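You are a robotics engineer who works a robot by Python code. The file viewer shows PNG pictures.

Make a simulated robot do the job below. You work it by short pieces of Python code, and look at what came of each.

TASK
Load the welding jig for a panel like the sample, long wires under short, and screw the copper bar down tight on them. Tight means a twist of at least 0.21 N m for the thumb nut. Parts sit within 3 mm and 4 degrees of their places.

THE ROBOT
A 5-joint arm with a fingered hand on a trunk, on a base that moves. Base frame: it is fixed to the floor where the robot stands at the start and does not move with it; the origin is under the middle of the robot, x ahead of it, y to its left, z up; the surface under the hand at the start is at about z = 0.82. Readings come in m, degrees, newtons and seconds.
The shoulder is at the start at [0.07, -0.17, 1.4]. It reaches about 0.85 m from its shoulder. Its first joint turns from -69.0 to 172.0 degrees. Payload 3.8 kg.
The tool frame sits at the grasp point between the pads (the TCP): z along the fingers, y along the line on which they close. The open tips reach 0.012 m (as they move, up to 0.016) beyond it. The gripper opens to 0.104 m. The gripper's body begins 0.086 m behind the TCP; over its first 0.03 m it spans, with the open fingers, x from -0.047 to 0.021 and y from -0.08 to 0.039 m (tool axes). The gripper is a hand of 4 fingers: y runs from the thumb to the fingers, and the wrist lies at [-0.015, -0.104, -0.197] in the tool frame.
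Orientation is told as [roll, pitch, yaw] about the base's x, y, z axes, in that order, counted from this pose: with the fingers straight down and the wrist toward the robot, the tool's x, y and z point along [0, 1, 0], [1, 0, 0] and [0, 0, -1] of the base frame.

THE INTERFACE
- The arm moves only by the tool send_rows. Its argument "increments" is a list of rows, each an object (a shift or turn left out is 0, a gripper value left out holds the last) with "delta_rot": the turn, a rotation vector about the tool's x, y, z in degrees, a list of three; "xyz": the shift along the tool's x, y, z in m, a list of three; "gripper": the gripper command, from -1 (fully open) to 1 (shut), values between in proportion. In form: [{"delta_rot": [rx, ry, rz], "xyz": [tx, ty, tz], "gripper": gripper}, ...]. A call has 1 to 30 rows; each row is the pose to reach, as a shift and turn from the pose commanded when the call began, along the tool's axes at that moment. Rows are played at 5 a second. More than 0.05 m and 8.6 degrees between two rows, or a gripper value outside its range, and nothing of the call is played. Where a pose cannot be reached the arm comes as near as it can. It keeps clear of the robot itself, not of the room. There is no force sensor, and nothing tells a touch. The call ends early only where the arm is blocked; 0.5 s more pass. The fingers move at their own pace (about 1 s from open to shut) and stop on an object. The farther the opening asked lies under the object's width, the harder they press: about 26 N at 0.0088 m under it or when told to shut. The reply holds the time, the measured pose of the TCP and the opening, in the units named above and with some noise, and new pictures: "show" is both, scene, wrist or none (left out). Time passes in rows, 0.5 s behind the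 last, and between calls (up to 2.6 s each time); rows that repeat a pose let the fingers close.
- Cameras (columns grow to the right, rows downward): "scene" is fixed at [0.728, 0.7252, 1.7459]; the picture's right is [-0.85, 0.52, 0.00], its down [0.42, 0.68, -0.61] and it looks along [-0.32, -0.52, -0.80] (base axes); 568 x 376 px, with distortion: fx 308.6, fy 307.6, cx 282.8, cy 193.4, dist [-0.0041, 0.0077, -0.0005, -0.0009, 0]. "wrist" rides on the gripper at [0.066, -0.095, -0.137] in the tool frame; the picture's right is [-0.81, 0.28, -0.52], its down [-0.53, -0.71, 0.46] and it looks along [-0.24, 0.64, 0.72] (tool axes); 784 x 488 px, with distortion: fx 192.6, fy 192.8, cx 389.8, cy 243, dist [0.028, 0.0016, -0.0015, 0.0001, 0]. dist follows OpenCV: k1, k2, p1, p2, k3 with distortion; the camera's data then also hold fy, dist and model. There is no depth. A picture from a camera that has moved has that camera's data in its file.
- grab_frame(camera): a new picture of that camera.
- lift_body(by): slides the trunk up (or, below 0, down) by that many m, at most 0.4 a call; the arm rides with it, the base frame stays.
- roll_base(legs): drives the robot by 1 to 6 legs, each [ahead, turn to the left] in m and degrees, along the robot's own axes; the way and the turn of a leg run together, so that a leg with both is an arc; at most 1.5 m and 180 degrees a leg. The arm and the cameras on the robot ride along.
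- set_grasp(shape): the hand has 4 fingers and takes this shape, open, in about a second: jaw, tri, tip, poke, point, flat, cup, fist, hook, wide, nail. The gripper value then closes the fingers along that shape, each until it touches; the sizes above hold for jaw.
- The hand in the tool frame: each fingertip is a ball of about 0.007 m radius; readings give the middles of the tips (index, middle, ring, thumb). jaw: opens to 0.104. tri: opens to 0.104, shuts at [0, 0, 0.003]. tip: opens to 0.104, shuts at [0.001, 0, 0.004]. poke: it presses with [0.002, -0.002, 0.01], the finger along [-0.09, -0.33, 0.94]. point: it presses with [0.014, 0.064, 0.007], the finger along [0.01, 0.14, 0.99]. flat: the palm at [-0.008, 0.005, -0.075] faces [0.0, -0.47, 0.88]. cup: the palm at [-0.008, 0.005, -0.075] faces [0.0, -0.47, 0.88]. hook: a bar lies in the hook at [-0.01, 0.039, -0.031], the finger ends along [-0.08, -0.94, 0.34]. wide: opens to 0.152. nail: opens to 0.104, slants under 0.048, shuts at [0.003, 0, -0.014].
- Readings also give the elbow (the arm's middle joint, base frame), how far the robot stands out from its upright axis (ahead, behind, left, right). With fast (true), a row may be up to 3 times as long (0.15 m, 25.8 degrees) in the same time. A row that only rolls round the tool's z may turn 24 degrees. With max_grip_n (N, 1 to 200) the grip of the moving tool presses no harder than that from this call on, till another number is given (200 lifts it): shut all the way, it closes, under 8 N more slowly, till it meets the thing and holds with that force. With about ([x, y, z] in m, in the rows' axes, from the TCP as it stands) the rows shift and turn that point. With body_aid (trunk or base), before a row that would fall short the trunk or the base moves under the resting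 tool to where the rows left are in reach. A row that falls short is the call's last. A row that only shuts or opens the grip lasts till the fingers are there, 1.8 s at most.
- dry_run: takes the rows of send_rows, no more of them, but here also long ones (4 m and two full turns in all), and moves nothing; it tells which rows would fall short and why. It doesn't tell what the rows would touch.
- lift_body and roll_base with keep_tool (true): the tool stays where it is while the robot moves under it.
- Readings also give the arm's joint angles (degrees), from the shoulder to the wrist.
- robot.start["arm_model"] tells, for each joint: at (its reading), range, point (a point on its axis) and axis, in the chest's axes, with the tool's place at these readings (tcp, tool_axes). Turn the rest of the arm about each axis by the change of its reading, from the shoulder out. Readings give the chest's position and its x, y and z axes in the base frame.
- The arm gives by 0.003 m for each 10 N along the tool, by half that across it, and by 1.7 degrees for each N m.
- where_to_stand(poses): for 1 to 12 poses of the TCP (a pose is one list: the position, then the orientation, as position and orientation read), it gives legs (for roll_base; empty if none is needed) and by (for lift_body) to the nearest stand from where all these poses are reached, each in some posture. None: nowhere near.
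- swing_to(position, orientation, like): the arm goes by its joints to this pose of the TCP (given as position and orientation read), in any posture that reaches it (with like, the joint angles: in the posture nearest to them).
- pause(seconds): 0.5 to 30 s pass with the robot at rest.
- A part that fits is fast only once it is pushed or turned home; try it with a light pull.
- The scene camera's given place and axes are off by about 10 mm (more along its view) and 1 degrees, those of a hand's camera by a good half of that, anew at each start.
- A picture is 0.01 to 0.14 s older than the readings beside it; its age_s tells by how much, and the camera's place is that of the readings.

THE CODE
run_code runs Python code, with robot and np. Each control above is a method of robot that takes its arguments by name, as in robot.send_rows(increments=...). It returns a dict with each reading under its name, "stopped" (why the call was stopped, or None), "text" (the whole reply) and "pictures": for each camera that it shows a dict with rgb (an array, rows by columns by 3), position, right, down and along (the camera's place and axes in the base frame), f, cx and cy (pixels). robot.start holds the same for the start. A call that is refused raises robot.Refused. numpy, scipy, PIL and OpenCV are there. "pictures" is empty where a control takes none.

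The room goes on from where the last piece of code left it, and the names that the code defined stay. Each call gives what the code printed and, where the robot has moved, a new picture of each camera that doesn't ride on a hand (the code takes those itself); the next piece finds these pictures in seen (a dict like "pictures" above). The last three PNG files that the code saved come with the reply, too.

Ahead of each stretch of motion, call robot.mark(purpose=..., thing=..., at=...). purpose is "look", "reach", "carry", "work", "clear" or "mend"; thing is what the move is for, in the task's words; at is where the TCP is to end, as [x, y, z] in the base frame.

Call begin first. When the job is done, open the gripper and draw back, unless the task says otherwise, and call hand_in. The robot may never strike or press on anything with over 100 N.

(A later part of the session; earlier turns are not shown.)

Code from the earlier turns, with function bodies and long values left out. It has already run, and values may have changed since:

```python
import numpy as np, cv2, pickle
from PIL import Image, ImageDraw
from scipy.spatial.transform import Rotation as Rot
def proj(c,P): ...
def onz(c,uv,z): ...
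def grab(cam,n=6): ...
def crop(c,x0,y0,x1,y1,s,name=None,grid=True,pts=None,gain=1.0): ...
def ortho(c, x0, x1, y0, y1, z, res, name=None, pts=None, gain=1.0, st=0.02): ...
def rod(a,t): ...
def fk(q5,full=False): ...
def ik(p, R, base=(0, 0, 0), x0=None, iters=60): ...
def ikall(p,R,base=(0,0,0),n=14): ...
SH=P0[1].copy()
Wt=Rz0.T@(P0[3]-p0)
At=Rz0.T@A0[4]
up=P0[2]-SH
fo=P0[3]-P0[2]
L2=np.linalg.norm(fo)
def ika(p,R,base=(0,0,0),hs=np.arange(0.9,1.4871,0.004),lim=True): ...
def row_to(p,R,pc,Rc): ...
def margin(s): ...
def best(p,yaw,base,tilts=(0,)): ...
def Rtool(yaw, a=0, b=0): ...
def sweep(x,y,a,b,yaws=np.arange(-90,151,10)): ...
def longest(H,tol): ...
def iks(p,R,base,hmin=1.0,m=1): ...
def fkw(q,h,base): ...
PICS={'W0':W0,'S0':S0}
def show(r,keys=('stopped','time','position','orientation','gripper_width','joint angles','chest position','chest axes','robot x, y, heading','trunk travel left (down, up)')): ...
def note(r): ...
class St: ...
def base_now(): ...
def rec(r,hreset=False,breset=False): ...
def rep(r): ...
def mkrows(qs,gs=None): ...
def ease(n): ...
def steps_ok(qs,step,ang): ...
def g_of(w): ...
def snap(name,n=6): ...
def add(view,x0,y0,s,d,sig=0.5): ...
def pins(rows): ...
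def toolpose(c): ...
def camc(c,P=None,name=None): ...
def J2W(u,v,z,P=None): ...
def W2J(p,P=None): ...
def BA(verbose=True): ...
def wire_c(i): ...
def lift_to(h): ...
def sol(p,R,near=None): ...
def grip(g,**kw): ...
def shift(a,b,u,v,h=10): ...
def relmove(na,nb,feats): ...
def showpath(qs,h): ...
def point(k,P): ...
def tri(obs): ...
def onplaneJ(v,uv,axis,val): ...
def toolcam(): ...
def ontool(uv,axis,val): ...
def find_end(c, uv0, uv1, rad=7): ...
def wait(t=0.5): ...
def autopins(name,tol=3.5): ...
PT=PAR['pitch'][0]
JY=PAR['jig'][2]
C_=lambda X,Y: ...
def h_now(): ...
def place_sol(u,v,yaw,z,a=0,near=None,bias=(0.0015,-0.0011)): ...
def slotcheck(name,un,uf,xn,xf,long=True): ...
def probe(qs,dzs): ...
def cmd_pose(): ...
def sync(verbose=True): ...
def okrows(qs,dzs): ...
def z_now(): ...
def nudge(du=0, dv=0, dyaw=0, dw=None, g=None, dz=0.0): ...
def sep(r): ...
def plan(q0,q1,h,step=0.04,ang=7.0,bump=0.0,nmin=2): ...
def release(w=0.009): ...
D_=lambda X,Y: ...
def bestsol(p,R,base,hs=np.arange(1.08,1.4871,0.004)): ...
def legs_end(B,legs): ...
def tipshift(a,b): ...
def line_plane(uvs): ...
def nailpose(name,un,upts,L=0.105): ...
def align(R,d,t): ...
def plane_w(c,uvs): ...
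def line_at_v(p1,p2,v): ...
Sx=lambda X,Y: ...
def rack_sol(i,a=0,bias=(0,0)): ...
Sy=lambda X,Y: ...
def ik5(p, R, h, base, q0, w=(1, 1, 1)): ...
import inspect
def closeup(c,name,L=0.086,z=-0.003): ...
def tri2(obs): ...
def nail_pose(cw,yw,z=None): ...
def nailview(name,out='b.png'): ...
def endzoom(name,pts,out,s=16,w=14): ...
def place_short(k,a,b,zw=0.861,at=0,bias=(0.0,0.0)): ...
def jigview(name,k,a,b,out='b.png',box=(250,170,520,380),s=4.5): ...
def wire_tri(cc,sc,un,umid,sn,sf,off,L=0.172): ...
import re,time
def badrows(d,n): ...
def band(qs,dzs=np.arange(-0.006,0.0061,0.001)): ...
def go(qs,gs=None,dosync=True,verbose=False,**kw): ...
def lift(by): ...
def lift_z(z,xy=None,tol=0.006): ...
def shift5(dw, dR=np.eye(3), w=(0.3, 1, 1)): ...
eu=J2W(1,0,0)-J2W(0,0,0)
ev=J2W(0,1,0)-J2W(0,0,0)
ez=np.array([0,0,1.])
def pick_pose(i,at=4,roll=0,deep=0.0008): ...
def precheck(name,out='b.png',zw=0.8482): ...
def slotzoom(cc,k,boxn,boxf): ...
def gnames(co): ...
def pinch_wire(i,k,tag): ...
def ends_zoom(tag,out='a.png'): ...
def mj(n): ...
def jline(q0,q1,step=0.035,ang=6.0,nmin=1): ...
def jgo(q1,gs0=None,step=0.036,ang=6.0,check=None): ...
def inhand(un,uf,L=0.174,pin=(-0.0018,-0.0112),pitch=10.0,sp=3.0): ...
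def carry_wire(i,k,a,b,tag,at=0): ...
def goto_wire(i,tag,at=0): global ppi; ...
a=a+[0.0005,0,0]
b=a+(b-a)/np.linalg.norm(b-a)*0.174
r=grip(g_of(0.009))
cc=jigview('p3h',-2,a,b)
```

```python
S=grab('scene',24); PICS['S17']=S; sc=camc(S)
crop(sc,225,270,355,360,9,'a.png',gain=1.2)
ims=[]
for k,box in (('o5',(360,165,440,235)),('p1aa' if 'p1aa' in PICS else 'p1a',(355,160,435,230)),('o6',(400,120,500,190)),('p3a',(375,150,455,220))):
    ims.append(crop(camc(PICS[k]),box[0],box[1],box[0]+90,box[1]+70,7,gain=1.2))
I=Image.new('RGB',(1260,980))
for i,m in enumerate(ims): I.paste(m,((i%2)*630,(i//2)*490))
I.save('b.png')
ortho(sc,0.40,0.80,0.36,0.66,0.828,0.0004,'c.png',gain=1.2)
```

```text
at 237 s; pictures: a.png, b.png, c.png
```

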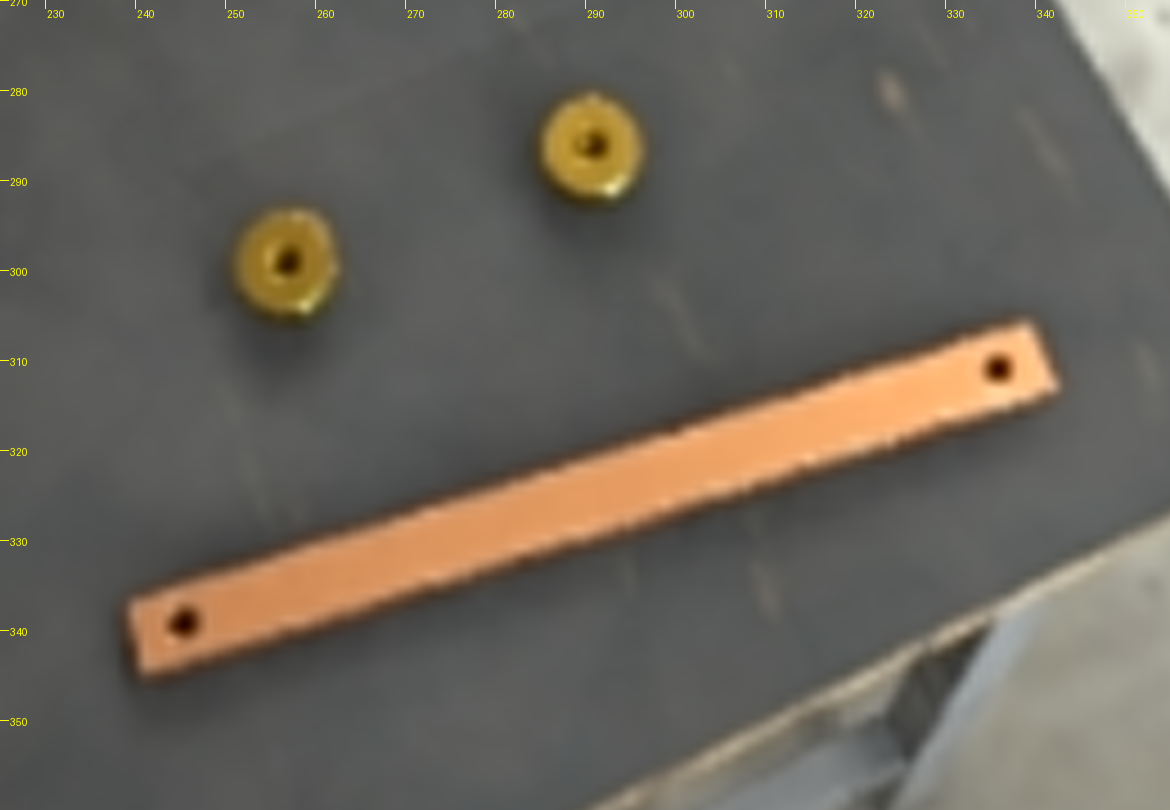

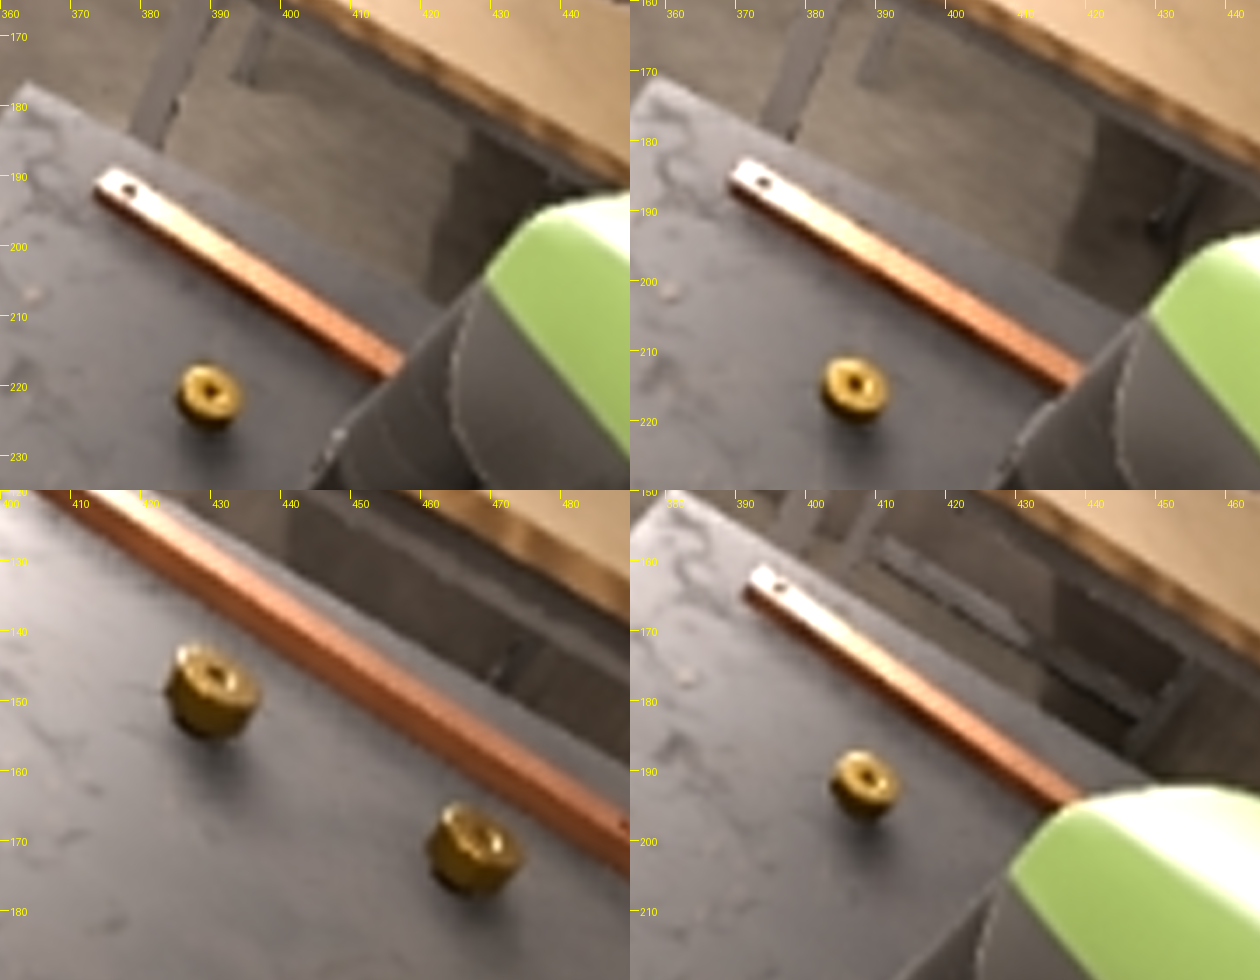

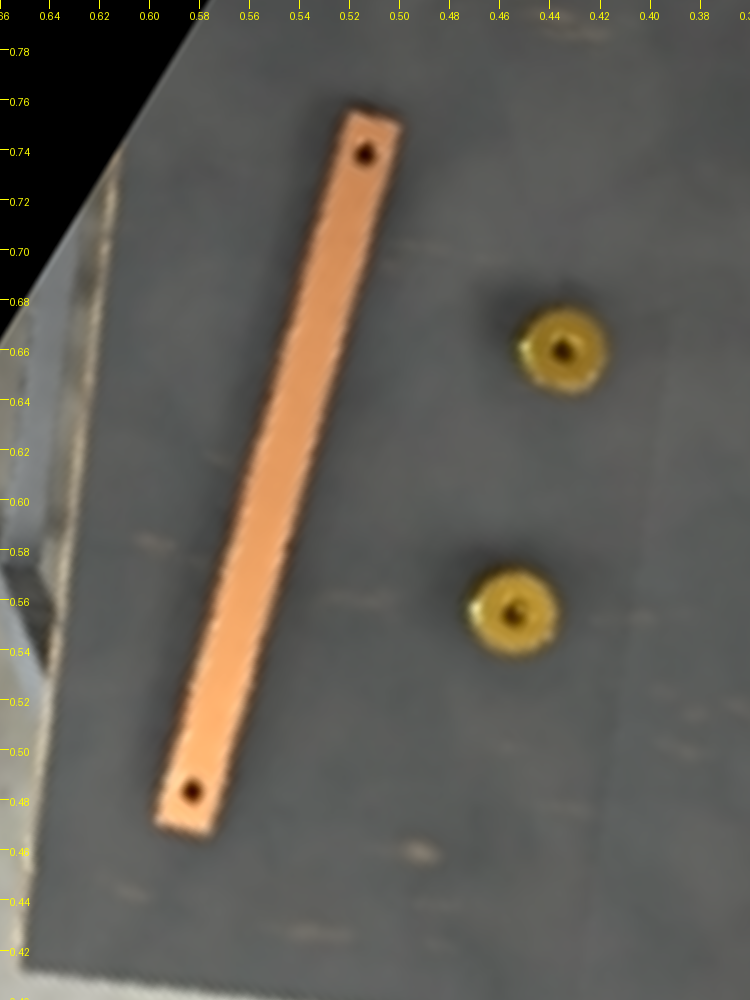

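```python
print('At',At,'Wt',Wt,'SH',SH,'up',up,'fo',fo,L2)
print(robot.start['arm_model'])
ims=[crop(camc(PICS[k]),x-22,y-24,x+22,y+24,14,gain=1.0) for k,x,y in (('p1h',410,208),('p2g',424,196),('n2',407,158),('m12',408,206),('n9',417,189),('p3e',367,352))]
I=Image.new('RGB',(616*3,672*2))
for i,m in enumerate(ims): I.paste(m,((i%3)*616,(i//3)*672))
I.save('a.png')
```

```text
At [-0.      0.6018  0.7986] Wt [-0.0151 -0.1046 -0.1973] SH [ 0.07   -0.1691  0.0001] up [ 0.0296 -0.     -0.3396] fo [-0.0296 -0.0001 -0.2834] 0.28498780675671015
{'at': [-53.0, 100.59, 0.0, 62.54, 0.0, 27.46, 100.58], 'range': [[-66.0, 170.0], [-23.0, 147.0], [0.0, 0.0], [2.0, 144.0], [0.0, 0.0], [-115.0, 115.0], [-172.0, 172.0]], 'point': [[0.07, -0.1, 0.0001], [0.07, -0.1691, 0.0001], [0.0849, -0.2692, 0.0114], [0.1376, -0.5029, 0.0141], [0.1878, -0.5699, -0.0317], [0.3038, -0.6573, -0.1584], [0.3369, -0.6573, -0.2024]], 'axis': [[0.0, -1.0, 0.0003], [-0.6019, 0.0003, 0.7986], [0.0, 0.0, 0.0], [0.785, 0.1839, 0.5916], [0.0, 0.0, 0.0], [0.785, 0.1839, 0.5916], [0.6018, -0.0002, -0.7986]], 'slides': [False, False, False, False, False, False, False], 'tcp': [0.4083, -0.6423, -0.3557], 'tool_axes': [[-0.0001, 1.0, -0.0003], [1.0, 0.0001, 0.0], [0.0, -0.0003, -1.0]]}
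at 237 s; pictures: a.png
```

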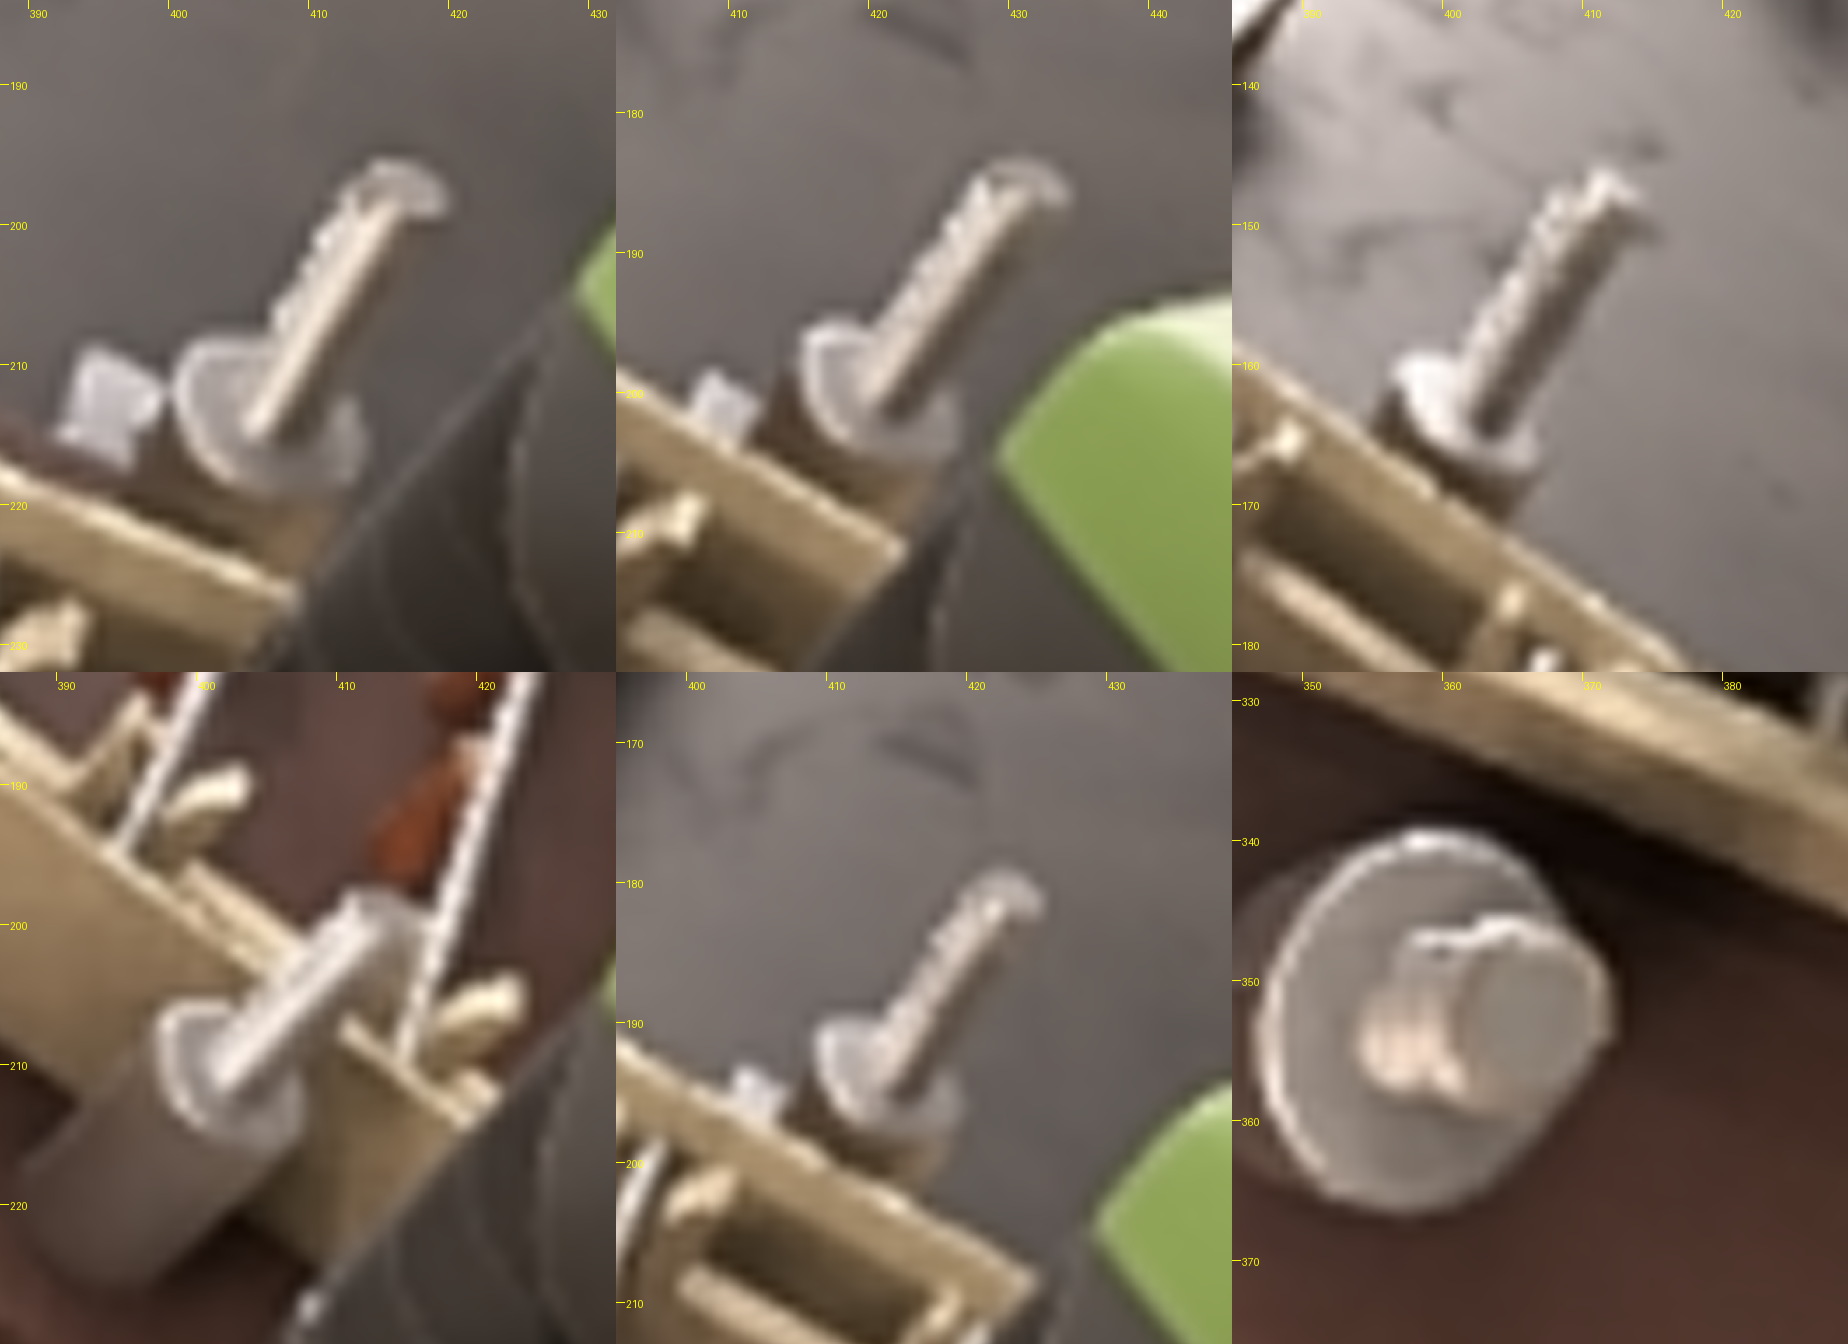

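```python
def T_(obs):
    o=[(camc(PICS[v]),uv) for v,uv in obs]; X_=tri2(o); print(np.round(X_,4),[np.round(proj(c_,X_[None])[0]-uv,1).tolist() for c_,uv in o]); return X_
H1=T_([('S17',(335.9,311.0)),('o5',(378.4,192.1)),('p1a',(374.0,186.0)),('p3a',(396.4,163.9))])
N1=T_([('S17',(290.8,286.0)),('o5',(389.9,220.6)),('p1a',(387.1,214.6)),('p3a',(408.7,190.9)),('o6',(430.7,146.6))])
N2=T_([('S17',(257.0,298.9)),('o6',(468.3,169.5))])
for z in (0.826,0.83,0.834): print(onz(sc,(335.9,311.0),z)[0],onz(sc,(245.4,339.0),z)[0],np.linalg.norm(onz(sc,(335.9,311.0),z)[0]-onz(sc,(245.4,339.0),z)[0]))
SB=T_([('p1h',(416.0,197.8)),('p2g',(431.0,185.3)),('n9',(422.3,181.5)),('n2',(411.5,148.3)),('S17',(247.9,190.9))])
SA=T_([('p3e',(366.2,352.6)),('p3h',(374.0,352.2)),('m12',(413.7,200.0)),('n2',(282.3,346.3))])
print(W2J(SA),W2J(SB),np.linalg.norm(SA-SB))
cc=camc(PICS['o6'])
crop(cc,385,100,505,190,10,'a.png',gain=1.3)
```

```text
[0.4855 0.5832 0.8325] [[-0.3, 0.0], [-0.0, -0.1], [0.0, -0.5], [-0.2, 0.5]]
[0.5559 0.4567 0.8385] [[0.1, -0.0], [0.0, 0.1], [-0.1, -0.3], [0.0, 0.3], [0.2, -0.1]]
[0.6594 0.4373 0.8377] [[0.2, -0.0], [0.2, 0.1]]
[0.483  0.5826 0.826 ] [0.7381 0.5127 0.826 ] 0.26454925298808124
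[0.4841 0.5832 0.83  ] [0.7381 0.5136 0.83  ] 0.26339230887108883
[0.4851 0.5838 0.834 ] [0.738  0.5145 0.834 ] 0.2622353647540964
[0.5136 0.11   0.8871] [[-0.4, 0.7], [0.3, 0.1], [0.7, -0.6], [-0.8, -0.2], [-0.1, 0.1]]
[ 0.4821 -0.148   0.8872] [[0.2, 0.1], [0.9, 0.2], [-0.2, 0.0], [-1.0, -0.5]]
[ 0.0006 -0.1319  0.8872] [-0.0003  0.1281  0.8871] 0.25997005640202187
at 237 s; pictures: a.png
```

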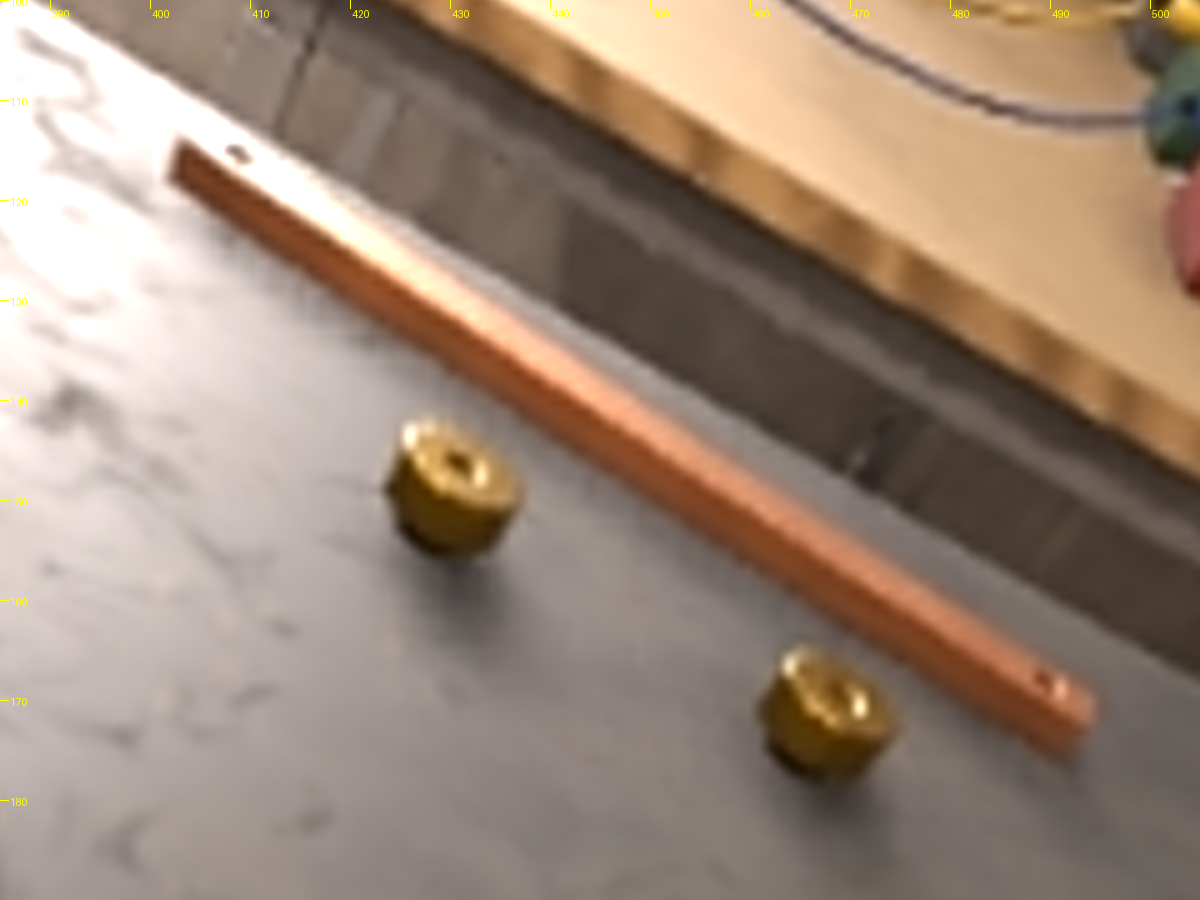

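```python
def hcurve(xr,yr,a_,b_,yaws,z=0.89):
    out=[]
    for yw_ in yaws:
        out.append(ika(np.array([xr,yr,z]),Rtool(yw_,a_,b_),(0,0,0),hs=np.arange(0.95,1.484,0.006)))
    return out
def branches(out,yaws):
    Bs=[]; act=[]
    for yw_,Ss in zip(yaws,out):
        new=[]
        for s_ in Ss:
            if margin(s_)<2: continue
            best=None
            for br in act:
                d=np.abs(br[-1][1][:5]-s_[:5]).max()
                if d<22 and abs(br[-1][1][5]-s_[5])<0.05 and br[-1][0]!=yw_ and (best is None or d<best[0]): best=(d,br)
            if best: best[1].append((yw_,s_)); new.append(best[1])
            else: br=[(yw_,s_)]; Bs.append(br); new.append(br)
        act=new
    return Bs
def beststroke(Bs,tol=0.026):
    best=(0,None)
    for br in Bs:
        hs_=np.array([s_[5] for _,s_ in br]); ys=np.array([y for y,_ in br])
        for i in range(len(br)):
            j=i
            while j+1<len(br) and hs_[i:j+2].max()-hs_[i:j+2].min()<=tol: j+=1
            if ys[j]-ys[i]>best[0]: best=(ys[j]-ys[i],(ys[i],ys[j],round(hs_[i:j+1].mean(),3)))
    return best
yaws=np.arange(-200,181,10); t0=time.time(); RES={}
for a_,b_ in ((0,0),(10,0),(10,-12),(10,12),(0,-15),(0,15)):
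    print('tilt',a_,b_)
    for xr in (0.65,0.55,0.45,0.35,0.25,0.15,0.05):
        row=[]
        for yr in (0.1,0,-0.1,-0.2,-0.3,-0.4,-0.5,-0.6):
            bs=beststroke(branches(hcurve(xr,yr,a_,b_,yaws),yaws)); RES[(a_,b_,xr,yr)]=bs; row.append('%4d'%bs[0])
        print(xr,''.join(row))
print(time.time()-t0)
```

```text
tilt 0 0
0.65    0   0   0   0   0   0   0   0
0.55    0   0   0   0   0   0   0   0
0.45    0   0   0   0  30  40  20  10
0.35    0   0   0  30 100  90  60  40
0.25    0   0   0  50  40  40  30  50
0.15    0   0   0   0   0  10  10  10
0.05    0   0   0   0   0   0   0  10
tilt 10 0
0.65    0   0   0   0   0   0   0   0
0.55    0   0   0   0   0   0   0   0
0.45    0   0   0   0  40  60  50  10
0.35    0   0   0  40  90  50  40  20
0.25    0   0   0  20  20  30  30  30
0.15    0   0   0   0   0  20  50  40
0.05    0   0   0   0   0   0   0  20
tilt 10 -12
0.65    0   0   0   0   0   0   0   0
0.55    0   0   0   0   0  10   0   0
0.45    0   0   0   0  70  60  60  10
0.35    0   0   0  40  80  70  60  30
0.25    0   0   0   0  20  40  50  50
0.15    0   0   0   0   0  10  50  60
0.05    0   0   0   0   0   0   0  10
tilt 10 12
0.65    0   0   0   0   0   0   0   0
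0.55    0   0   0   0   0   0   0   0
0.45    0   0   0   0  20  30  60  10
0.35    0   0   0  40 100  70  40  20
0.25    0   0   0  40  30  50  50  30
0.15    0   0   0   0   0  10  20  40
0.05    0   0   0   0   0   0   0  10
tilt 0 -15
0.65    0   0   0   0   0   0   0  10
0.55    0   0   0   0   0  10  10   0
0.45    0   0   0   0  60  60  40  20
0.35    0   0   0  40  80  70  60  50
0.25    0   0   0  20  40  30  20  30
0.15    0   0   0   0   0  10  10  10
0.05    0   0   0   0   0   0   0  10
tilt 0 15
0.65    0   0   0   0   0   0   0   0
0.55    0   0   0   0   0   0   0   0
0.45    0   0   0  10  40  40  30  10
0.35    0   0   0  30  60  60  60  40
0.25    0   0   0  50  30  30  20  30
0.15    0   0   0   0   0  10  10  10
0.05    0   0   0   0   0   0   0  10
13.807104110717773
at 237 s; pictures: none, as the robot has not moved
```

```python
BARC=np.array([0.6118,0.549,0.831]); BYAW=74.7; JC=(SA+SB)/2; JC[2]=0.873
def edge_d(x,y):
    e=np.array([0.41-0.25,0.65+0.641]); e/=np.linalg.norm(e); return (0.25-x)*e[1]-(-0.641-y)*e[0]
def reach(p,R,base,hmin=0.95,hmax=1.43,m=3):
    return [s_ for s_ in ika(p,R,base,hs=np.arange(hmin,hmax,0.008)) if margin(s_)>m]
t0=time.time(); CAND=[]
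for th in range(0,181,10):
    for y in np.arange(-0.1,0.75,0.05):
        for d in (0.32,0.36,0.40,0.45):
            x=0.25+(y+0.641)*0.16/1.291-d/0.9924
            base=(x,y,th)
            r1=reach(BARC,Rtool(BYAW),base)+reach(BARC,Rtool(BYAW-180),base)
            if not r1: continue
            r2=reach(JC,Rtool(JY),base)+reach(JC,Rtool(JY+180),base)
            if r2: CAND.append((base,r1,r2))
print(time.time()-t0,len(CAND))
for base,r1,r2 in CAND: print(np.round(base,3),np.round(r1[0],2),np.round(r2[0],2))
```

```text
3.2204818725585938 55
[ 0.088  0.65  20.   ] [-38.43 129.81 112.38  17.37  88.87   1.09] [-51.85  75.27  35.38  38.11  96.96   1.3 ]
[ 0.047  0.65  20.   ] [-31.51 135.46 103.27  31.18  96.47   1.01] [-53.5   80.76  35.34  38.49 102.67   1.26]
[ 0.094  0.7   20.   ] [-46.64 121.03 107.17  17.81  77.85   1.15] [122.9   86.72  24.45 -98.47 -64.3    0.95]
[ 0.053  0.7   20.   ] [-42.53 125.74 100.42  26.81  83.67   1.1 ] [123.22  87.85   6.57 -80.6  -65.46   1.03]
[ 0.035  0.55  30.   ] [-35.21 133.8  107.35  18.55 101.5    1.05] [-47.92  63.76  44.48  21.61  92.86   1.39]
[-0.005  0.55  30.   ] [-29.41 138.92  95.5   34.6  107.99   0.96] [-51.13  70.63  45.97  21.36 100.34   1.35]
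[ 0.081  0.6   30.   ] [-46.4  119.65 112.62   6.53  84.78   1.16] [-46.55  61.06  29.79  35.66  89.91   1.38]
[ 0.041  0.6   30.   ] [-43.85 123.44 105.37  15.11  89.14   1.13] [-49.31  66.63  32.54  34.12  96.     1.34]
[ 0.001  0.6   30.   ] [-40.76 127.57  97.06  25.22  93.99   1.08] [-52.05  72.75  32.9   34.72 102.63   1.3 ]
[-0.05  0.6  30.  ] [-34.46 134.53  82.28  44.15 102.4    0.97] [-55.28  80.53  30.19  38.18 111.02   1.25]
[ 0.088  0.65  30.   ] [-51.57 110.85 107.43   9.5   74.81   1.21] [-48.9   65.78  15.31  51.19  95.06   1.3 ]
[ 0.047  0.65  30.   ] [-49.07 115.29 100.95  16.96  79.82   1.18] [-51.21  70.81  16.72  50.63 100.54   1.26]
[ 0.007  0.65  30.   ] [-46.44 119.58  93.68  25.45  84.7    1.14] [120.97  89.98  28.57 -97.25 -58.77   0.95]
[-0.012  0.5   40.   ] [-42.6  126.43  97.78  17.42 100.27   1.1 ] [-44.62  57.5   36.82  21.62  93.97   1.42]
[-0.062  0.5   40.   ] [-40.   130.61  85.08  31.75 104.92   1.03] [-50.18  65.93  40.75  20.35 103.71   1.37]
[ 0.035  0.55  40.   ] [-48.98 113.76 104.06   7.92  86.46   1.18] [-42.13  54.24  21.19  35.86  90.11   1.41]
[-0.005  0.55  40.   ] [-47.3  117.46  96.19  16.52  90.45   1.15] [-46.18  59.72  26.11  33.15  96.56   1.37]
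[-0.056  0.55  40.   ] [-45.19 121.73  85.48  28.28  95.11   1.1 ] [-51.23  67.68  27.8   33.7  105.71   1.32]
[ 0.041  0.6   40.   ] [-52.42 105.48  99.88  10.95  77.57   1.22] [-45.56  58.83   8.59  50.36  95.51   1.33]
[ 0.001  0.6   40.   ] [-50.93 109.19  92.98  18.29  81.54   1.2 ] [-48.86  63.79  11.55  48.98 101.26   1.3 ]
[-0.05  0.6  40.  ] [-48.77 114.24  83.17  28.9   86.97   1.15] [119.87  95.56  33.57 -97.24 -55.44   0.96]
[ 0.088  0.65  40.   ] [-56.8   93.89 100.34   9.74  65.2    1.28] [ 127.06  109.32   41.03 -103.15  -70.89    1.03]
[ 0.047  0.65  40.   ] [-55.09  98.51  94.48  15.79  70.12   1.26] [125.99 107.4   32.91 -95.36 -68.72   1.05]
[-0.012  0.5   50.   ] [-50.93 107.42  93.77  11.51  87.86   1.21] [-38.23  49.93   9.75  38.89  92.8    1.42]
[-0.062  0.5   50.   ] [-49.66 111.72  83.38  22.32  92.31   1.17] [-44.94  56.49  18.14  34.53 101.27   1.38]
[ 0.075  0.55  50.   ] [-55.14  91.79 103.94   0.63  71.69   1.28] [147.38 134.49  16.88 -61.73 -93.26   1.39]
[ 0.035  0.55  50.   ] [-54.07  95.86  97.37   7.28  75.89   1.26] [142.35 130.57   7.9  -56.16 -87.86   1.37]
[ 0.081  0.6   50.   ] [-57.1   84.27  98.08   6.56  63.91   1.31] [ 130.32  117.92   54.14 -109.22  -71.8     1.05]
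[ 0.041  0.6   50.   ] [-55.81  89.2   92.12  12.45  69.01   1.29] [ 128.05  114.95   48.42 -104.52  -68.2     1.04]
[ 0.001  0.6   50.   ] [-54.83  92.96  85.83  18.75  72.89   1.27] [126.7  113.11  39.88 -96.53 -65.99   1.05]
[ 0.069  0.5   60.   ] [-54.95  83.3  100.02  -1.18  71.39   1.31] [155.9  138.8   43.86 -76.49 -92.52   1.37]
[ 0.029  0.5   60.   ] [-54.39  86.87  93.24   5.55  75.01   1.29] [151.86 136.96  31.57 -67.2  -89.25   1.38]
[-0.012  0.5   60.   ] [-53.74  91.12  86.11  12.68  79.31   1.27] [146.73 134.21  20.32 -59.61 -84.73   1.37]
[-0.062  0.5   60.   ] [-53.02  95.72  76.54  22.29  83.96   1.24] [ 121.59  111.58   56.4  -109.78  -54.03    0.96]
[ 0.075  0.55  60.   ] [-56.19  75.54  94.18   4.89  63.54   1.34] [ 138.37  128.54   61.87 -106.7   -76.28    1.13]
[ 0.035  0.55  60.   ] [-55.46  80.06  88.11  10.81  68.11   1.32] [ 133.41  124.36   57.76 -105.54  -70.5     1.09]
[-0.005  0.55  60.   ] [-54.84  83.99  81.74  17.09  72.09   1.3 ] [ 130.14  121.23   51.94 -101.5   -66.34    1.07]
[-0.056  0.55  60.   ] [-53.98  89.55  72.57  26.21  77.72   1.27] [129.51 120.59  36.24 -86.13 -65.5    1.13]
[ 0.016  0.4   70.   ] [-53.23  87.23  91.05   1.78  83.47   1.29] [164.94 141.45  54.08 -73.74 -90.91   1.41]
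[ 0.063  0.45  70.   ] [-53.88  74.52  94.    -1.07  70.75   1.34] [156.62 139.21  70.39 -96.47 -85.14   1.28]
[ 0.022  0.45  70.   ] [-53.65  78.84  87.29   5.59  75.08   1.32] [156.02 139.02  56.89 -83.42 -84.71   1.33]
[-0.018  0.45  70.   ] [-53.46  82.51  80.24  12.61  78.75   1.3 ] [152.98 137.96  43.97 -72.77 -82.43   1.35]
[-0.068  0.45  70.   ] [-53.23  87.2   70.69  22.14  83.44   1.27] [ 124.15  119.92   64.18 -111.56  -53.94    0.98]
[ 0.05  0.35 80.  ] [-52.32  75.95  90.64  -3.92  80.17   1.33] [ 165.48  141.87   88.68 -101.92  -83.35    1.28]
[ 0.01  0.35 80.  ] [-52.49  78.9   83.27   3.48  83.12   1.32] [165.75 141.91  75.01 -88.03 -83.53   1.34]
[-0.03  0.35 80.  ] [-52.7   82.63  75.44  11.35  86.86   1.3 ] [163.77 141.6   61.2  -75.78 -82.26   1.37]
[-0.081  0.35  80.   ] [-52.93  86.6   65.03  21.77  90.84   1.26] [156.71 140.21  42.82 -62.89 -77.6    1.39]
[ 0.016  0.4   80.   ] [-52.    70.65  79.25   7.37  74.86   1.35] [ 148.96  138.06   81.59 -107.53  -72.09    1.17]
[-0.024  0.4   80.   ] [-52.26  74.9   72.21  14.49  79.12   1.33] [152.23 139.05  66.39 -89.87 -74.48   1.27]
[-0.074  0.4   80.   ] [-52.53  79.51  62.73  24.03  83.74   1.3 ] [ 128.43  128.21   70.54 -110.63  -54.25    1.02]
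[-0.093  0.25  90.   ] [-53.55  87.28  55.18  25.67  99.58   1.24] [165.31 142.97  54.92 -62.39 -75.46   1.42]
[ 0.004  0.3   90.   ] [-50.95  71.78  73.35   7.03  83.87   1.34] [ 159.84  142.41   91.95 -103.76  -72.1     1.23]
[-0.036  0.3   90.   ] [-51.57  75.33  65.68  14.87  87.46   1.32] [161.01 142.55  77.87 -88.76 -72.82   1.3 ]
[-0.087  0.3   90.   ] [-52.31  79.68  54.98  25.73  91.87   1.28] [157.93 142.15  60.29 -73.61 -70.9    1.34]
[ -0.043   0.25  100.   ] [-49.9   69.1   53.67  20.35  89.02   1.33] [ 152.21  143.93   91.79 -104.21  -59.95    1.18]
at 237 s; pictures: none, as the robot has not moved
```

```python
def rel(p,base):
    return rod([0,0,1],-np.radians(base[2]))@(np.array(p)-[base[0],base[1],0])
def stroke_at(p,base,a_=0,b_=0,step=6):
    r_=rel(p,base); ys=np.arange(-150,121,step); return beststroke(branches(hcurve(r_[0],r_[1],a_,b_,ys,z=0.885),ys))
def nutreach(p,base):
    o=[(yw_,s_) for yw_ in range(-90,181,10) for s_ in reach([p[0],p[1],0.833],Rtool(yw_),base,hmin=1.0,m=5) if s_[0]<60]
    return o
t0=time.time()
for th in (40,50,60,70,80):
    for y in (-0.15,-0.1,-0.05,0.0,0.05,0.1,0.15):
        d=0.32; x=0.25+(y+0.641)*0.16/1.291-d/0.9924; base=(x,y,th)
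        sB=stroke_at(SB,base); 
        if sB[0]<60: continue
        sA=stroke_at(SA,base); n1,n2=nutreach(N1,base),nutreach(N2,base); r2=reach(JC,Rtool(JY),base)
        print(np.round(base,3),'B',np.round(rel(SB,base)[:2],2),sB,'A',sA,'nuts',len(n1),len(n2),'bar',[np.round(s_,2).tolist() for s_ in r2 if s_[0]<60])
print(time.time()-t0)
```

```text
[ 0.013  0.05  40.   ] B [ 0.42 -0.28] (np.int64(60), (np.int64(0), np.int64(60), np.float64(1.206))) A (np.int64(24), (np.int64(12), np.int64(36), np.float64(1.403))) nuts 0 0 bar [[-22.3, 37.1, 124.76, -81.79, 68.01, 1.33]]
[ 0.019  0.1   40.   ] B [ 0.39 -0.31] (np.int64(90), (np.int64(-12), np.int64(78), np.float64(1.254))) A (np.int64(18), (np.int64(12), np.int64(30), np.float64(1.42))) nuts 0 0 bar [[-49.0, 64.01, 126.12, -65.53, 101.51, 1.35]]
[ 0.026  0.15  40.   ] B [ 0.35 -0.34] (np.int64(96), (np.int64(-6), np.int64(90), np.float64(1.297))) A (np.int64(12), (np.int64(0), np.int64(12), np.float64(1.451))) nuts 0 0 bar []
[ 0.007  0.    50.   ] B [ 0.41 -0.32] (np.int64(72), (np.int64(-12), np.int64(60), np.float64(1.243))) A (np.int64(18), (np.int64(12), np.int64(30), np.float64(1.425))) nuts 0 0 bar [[-31.35, 44.63, 125.84, -81.88, 85.49, 1.33]]
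[ 0.013  0.05  50.   ] B [ 0.37 -0.34] (np.int64(102), (np.int64(-18), np.int64(84), np.float64(1.282))) A (np.int64(12), (np.int64(6), np.int64(18), np.float64(1.454))) nuts 0 0 bar [[-35.71, 47.83, 122.84, -75.86, 89.97, 1.34]]
[ 0.019  0.1   50.   ] B [ 0.33 -0.37] (np.int64(84), (np.int64(-12), np.int64(72), np.float64(1.326))) A (np.int64(12), (np.int64(12), np.int64(24), np.float64(1.447))) nuts 0 0 bar []
[ 0.026  0.15  50.   ] B [ 0.28 -0.4 ] (np.int64(60), (np.int64(-18), np.int64(42), np.float64(1.374))) A (np.int64(12), (np.int64(12), np.int64(24), np.float64(1.444))) nuts 1 1 bar []
[ 0.001 -0.05  60.   ] B [ 0.39 -0.36] (np.int64(84), (np.int64(-18), np.int64(66), np.float64(1.274))) A (np.int64(12), (np.int64(6), np.int64(18), np.float64(1.455))) nuts 1 0 bar [[-33.32, 45.82, 122.14, -82.81, 95.31, 1.35]]
[ 0.007  0.    60.   ] B [ 0.35 -0.38] (np.int64(84), (np.int64(-18), np.int64(66), np.float64(1.313))) A (np.int64(12), (np.int64(12), np.int64(24), np.float64(1.455))) nuts 0 0 bar [[-42.18, 51.89, 122.4, -77.23, 104.32, 1.35]]
[ 0.013  0.05  60.   ] B [ 0.3 -0.4] (np.int64(78), (np.int64(-24), np.int64(54), np.float64(1.355))) A (np.int64(6), (np.int64(12), np.int64(18), np.float64(1.465))) nuts 1 1 bar []
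[-0.005 -0.1   70.   ] B [ 0.37 -0.42] (np.int64(78), (np.int64(-24), np.int64(54), np.float64(1.305))) A (np.int64(12), (np.int64(12), np.int64(24), np.float64(1.454))) nuts 0 0 bar [[-35.14, 45.52, 114.91, -80.24, 104.16, 1.38]]
[ 0.001 -0.05  70.   ] B [ 0.33 -0.43] (np.int64(72), (np.int64(-24), np.int64(48), np.float64(1.344))) A (np.int64(6), (np.int64(12), np.int64(18), np.float64(1.469))) nuts 1 1 bar [[-44.24, 50.78, 117.14, -76.37, 112.74, 1.38]]
[-0.012 -0.15  80.   ] B [ 0.35 -0.47] (np.int64(72), (np.int64(-36), np.int64(36), np.float64(1.335))) A (np.int64(6), (np.int64(12), np.int64(18), np.float64(1.467))) nuts 0 0 bar []
[-0.005 -0.1   80.   ] B [ 0.3  -0.47] (np.int64(66), (np.int64(-120), np.int64(-54), np.float64(1.433))) A (0, None) nuts 1 1 bar [[-44.96, 47.85, 108.19, -72.36, 119.34, 1.42]]
4.255733489990234
at 237 s; pictures: none, as the robot has not moved
```

```python
def nutreach(p,base,z=0.833):
    return [(yw_,s_) for yw_ in np.arange(-30,150,2) for s_ in reach([p[0],p[1],z],Rtool(yw_),base,hmin=1.0,hmax=1.44,m=5) if s_[0]<60]
def sens(p,R,base,s_):
    x0,_=ik(p,R,base,s_); o=[]
    for dp,dr in ((eu*0.001,np.zeros(3)),(ev*0.001,np.zeros(3)),(0,ez),(0,eu),(0,ev)):
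        x1,_=ik(p+dp,Rot.from_rotvec(np.radians(1.0)*np.array(dr)).as_matrix()@R,base,x0); o.append(round((x1[5]-x0[5])*1000,2))
    return np.round(x0,2),o
for base in ((0.007,0,60),(0.013,0.05,50),(0.001,-0.05,60),(0.001,-0.05,70),(-0.025,-0.258,60),base_now(),(0.02,0.57,35),(0.0,0.5,40)):
    r2=[s_ for s_ in reach(JC,Rtool(JY),base,hmax=1.45) if s_[0]<60]
    print(np.round(base,3),[sens(JC,Rtool(JY),base,s_) for s_ in r2])
    for Nn in (N1,N2):
        o=nutreach(Nn,base); print('     nut',[(int(y),np.round(s_,2).tolist()) for y,s_ in o[::max(1,len(o)//2)]])
cc=camc(PICS['p3h']); p,R=cc['tool']
P_=[[x,y,z] for x in (-0.146,-0.13,0.13,0.146) for y in (-0.0115,0,0.0115) for z in (-0.001,)]+[[x,0,0.02] for x in (-0.13,0.13)]
crop(cc,220,170,540,400,4,'a.png',pts=proj(cc,p+np.array(P_)@R.T),gain=1.3)
```

```text
[ 0.007  0.    60.   ] [(array([-48.02,  56.95, 123.32, -74.73, 111.26,   1.36]), [np.float64(1.12), np.float64(0.25), np.float64(-2.05), np.float64(-3.96), np.float64(13.79)])]
     nut [(46, [35.16, 8.37, 70.35, -69.34, 11.41, 1.24]), (48, [37.23, 7.19, 41.95, -42.77, 9.53, 1.36])]
     nut [(34, [45.95, 15.61, 51.46, -62.87, 18.12, 1.23]), (36, [48.62, 14.59, 33.33, -46.97, 16.06, 1.29]), (38, [57.93, 14.11, 7.45, -29.81, 12.42, 1.32])]
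[ 0.013  0.05  50.   ] [(array([-44.68,  56.19, 125.09, -72.57, 100.9 ,   1.35]), [np.float64(1.24), np.float64(0.19), np.float64(-1.17), np.float64(-2.84), np.float64(15.6)])]
     nut []
     nut [(38, [44.87, 7.27, 45.92, -54.33, 8.57, 1.28])]
[ 0.001 -0.05  60.   ] [(array([-34.75,  46.66, 122.28, -81.96,  96.64,   1.35]), [np.float64(1.12), np.float64(-0.32), np.float64(0.38), np.float64(-0.03), np.float64(13.03)])]
     nut [(50, [45.28, 6.07, 56.78, -65.43, 7.1, 1.22])]
     nut []
[ 0.001 -0.05  70.   ] [(array([-48.64,  53.91, 117.87, -74.42, 117.41,   1.38]), [np.float64(1.06), np.float64(0.3), np.float64(-2.54), np.float64(-4.56), np.float64(12.98)])]
     nut [(40, [38.17, 17.58, 70.32, -75.13, 23.23, 1.2]), (44, [38.4, 15.34, 45.67, -49.8, 20.15, 1.32])]
     nut [(30, [49.1, 23.94, 44.96, -62.52, 26.2, 1.21]), (32, [50.1, 22.93, 33.52, -51.49, 24.53, 1.26]), (34, [54.51, 22.36, 19.98, -41.55, 21.53, 1.28])]
[-0.025 -0.258 60.   ] []
     nut []
     nut []
[-0.056 -0.247 67.32 ] [(array([   1.52,   35.84,  110.49, -102.47,   76.6 ,    1.28]), [np.float64(1.55), np.float64(-1.74), np.float64(4.98), np.float64(7.29), np.float64(17.28)])]
     nut []
     nut []
[ 0.02  0.57 35.  ] [(array([-47.3 ,  62.1 ,  30.96,  31.85,  95.12,   1.37]), [np.float64(-1.03), np.float64(1.06), np.float64(-2.16), np.float64(-3.9), np.float64(-4.19)])]
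     nut [(-30, [-10.4, 36.41, 117.14, -93.92, 75.93, 1.28]), (50, [-52.98, 96.11, 109.32, -10.31, 84.12, 1.26]), (116, [-60.86, 117.29, 87.98, 44.0, 45.98, 1.22])]
     nut [(-30, [3.5, 33.87, 85.19, -73.35, 67.56, 1.34]), (68, [-50.66, 109.49, 83.95, 26.39, 83.27, 1.18]), (136, [-60.89, 129.61, 54.8, 85.26, 38.51, 1.08])]
[ 0.   0.5 40. ] [(array([-42.81,  55.08,  35.37,  22.07,  91.11,   1.43]), [np.float64(-1.04), np.float64(0.75), np.float64(-1.6), np.float64(-2.84), np.float64(-5.85)])]
     nut [(-30, [-1.17, 35.45, 121.13, -108.3, 74.48, 1.22]), (60, [-51.99, 102.63, 108.63, -6.45, 86.71, 1.23]), (134, [-60.78, 125.39, 83.96, 53.47, 41.4, 1.19])]
     nut [(-30, [6.44, 34.7, 90.16, -83.56, 70.05, 1.3]), (74, [-49.43, 112.65, 82.57, 28.81, 85.84, 1.16]), (148, [-60.71, 134.01, 47.36, 95.37, 35.78, 1.03])]
at 237 s; pictures: a.png
```

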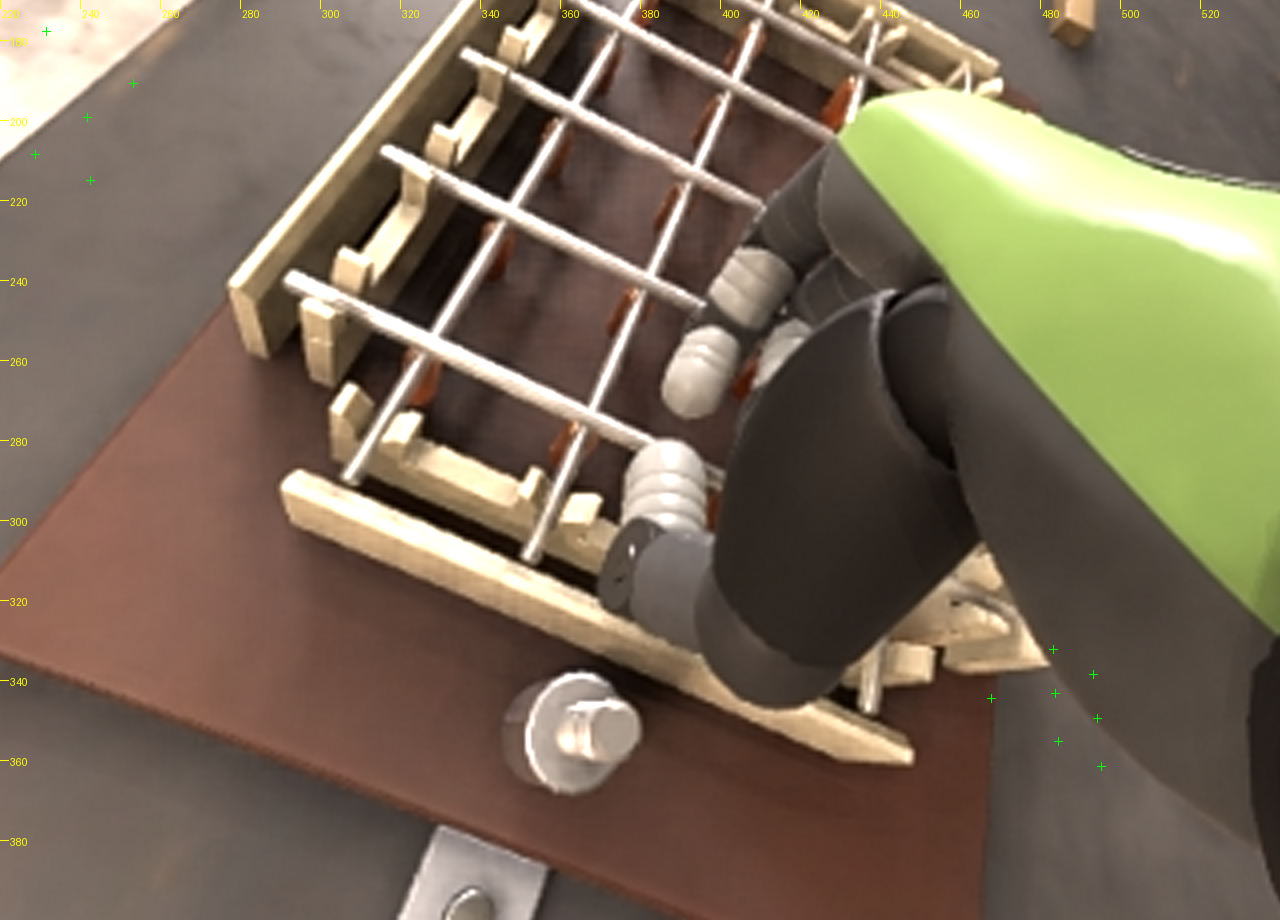

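```python
B=base_now()
for legs in ([[0.45,26]],[[0.42,24]],[[0.40,22]],[[0.38,20]],[[0.48,26]]):
    e=legs_end(legs,B) if len(inspect.signature(legs_end).parameters)==2 and list(inspect.signature(legs_end).parameters)[0]=='legs' else legs_end(B,legs)
    Rb_=Rtool(BYAW,-2.5); r1=[s_ for s_ in reach(BARC,Rb_,e) if s_[0]<60]
    print(legs,np.round(e,3),round(edge_d(e[0],e[1]),3),np.round(rel(BARC,e),2),[sens(BARC,Rb_,e,s_) for s_ in r1])
```

```text
[[0.45, 26]] [ 0.019  0.193 93.32 ] 0.331 [ 0.32 -0.61  0.83] [(array([-50.02,  80.49,  78.13,  -0.  ,  94.86,   1.3 ]), [np.float64(-0.26), np.float64(-0.86), np.float64(-0.45), np.float64(2.56), np.float64(-1.02)])]
[[0.42, 24]] [ 0.022  0.163 91.32 ] 0.325 [ 0.37 -0.6   0.83] [(array([-51.72,  90.13,  81.29,  -1.76, 103.11,   1.26]), [np.float64(-0.21), np.float64(-0.83), np.float64(-0.44), np.float64(0.91), np.float64(-0.76)])]
[[0.4, 22]] [ 0.025  0.142 89.32 ] 0.32 [ 0.41 -0.58  0.83] [(array([-52.72,  97.91,  83.17,  -2.48, 109.4 ,   1.23]), [np.float64(-0.2), np.float64(-0.81), np.float64(-0.65), np.float64(-0.33), np.float64(-0.85)])]
[[0.38, 20]] [ 0.027  0.122 87.32 ] 0.315 [ 0.45 -0.56  0.83] [(array([-53.44, 105.68,  83.83,  -2.12, 115.65,   1.21]), [np.float64(-0.21), np.float64(-0.79), np.float64(-1.06), np.float64(-1.46), np.float64(-1.23)])]
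[[0.48, 26]] [ 0.024  0.222 93.32 ] 0.33 [ 0.29 -0.61  0.83] [(array([-48.66,  74.26,  77.37,   0.46,  88.49,   1.33]), [np.float64(-0.28), np.float64(-0.88), np.float64(-0.62), np.float64(3.62), np.float64(-1.36)])]
at 237 s; pictures: none, as the robot has not moved
```

```python
robot.mark(purpose='clear',thing='short wire 9',at=[0.489,-0.092,0.95])
r=lift(0.10)
c=snap('q1'); crop(camc(c),230,170,500,400,4.5,'a.png',gain=1.15)
robot.mark(purpose='reach',thing='copper bar',at=[0.612,0.549,0.832])
r=robot.roll_base(legs=[[0.45,26]]); rec(r,breset=True); print(r['text'][:700]); print(base_now())
c=snap('q2'); crop(camc(c),0,0,784,488,1.6,'b.png',gain=1.15)
```

```text
t 239.0 stop None pos [0.489, -0.0918, 0.9506] ori [10.6, 6.0, 82.4] w 0.0094 h 1.3868
   meas-cmd mm [-0.7 -0.5 -0.5] deg [ 0.04 -0.09  0.14] dq [-0.1  -0.09  0.24 -0.34 -0.25]
time: 241.9
position: [0.4446, 0.5727, 0.9495]
orientation: [10.6, 6.1, 108.1]
gripper_width: 0.0094
shape: nail
fingertips: [[0.0022, 0.0125, -0.0138], [-0.0085, -0.0042, -0.0478], [-0.0246, -0.0078, -0.055], [0.0022, -0.0117, -0.0146]]
joint angles: [-58.6, 99.9, 0.0, 94.0, 0.0, 12.3, 93.4]
elbow: [0.517, 0.3612, 1.3919]
trunk travel left (down, up): [-0.841, 0.099]
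robot x, y, heading: [0.0183, 0.1994, 93.1]
stands out: [0.411, 0.272, 0.309, 0.581]
chest position: [0.0217, 0.1965, 1.3884]
chest axes: [[-0.0538, 0.9985, 0.001], [-0.9985, -0.0538, 0.0004], [0.0004, -0.001, 1.0]]
(np.float64(0.0217), np.float64(0.1965), np.float64(93.08416137329776))
at 242 s; pictures: scene, a.png, b.png
```

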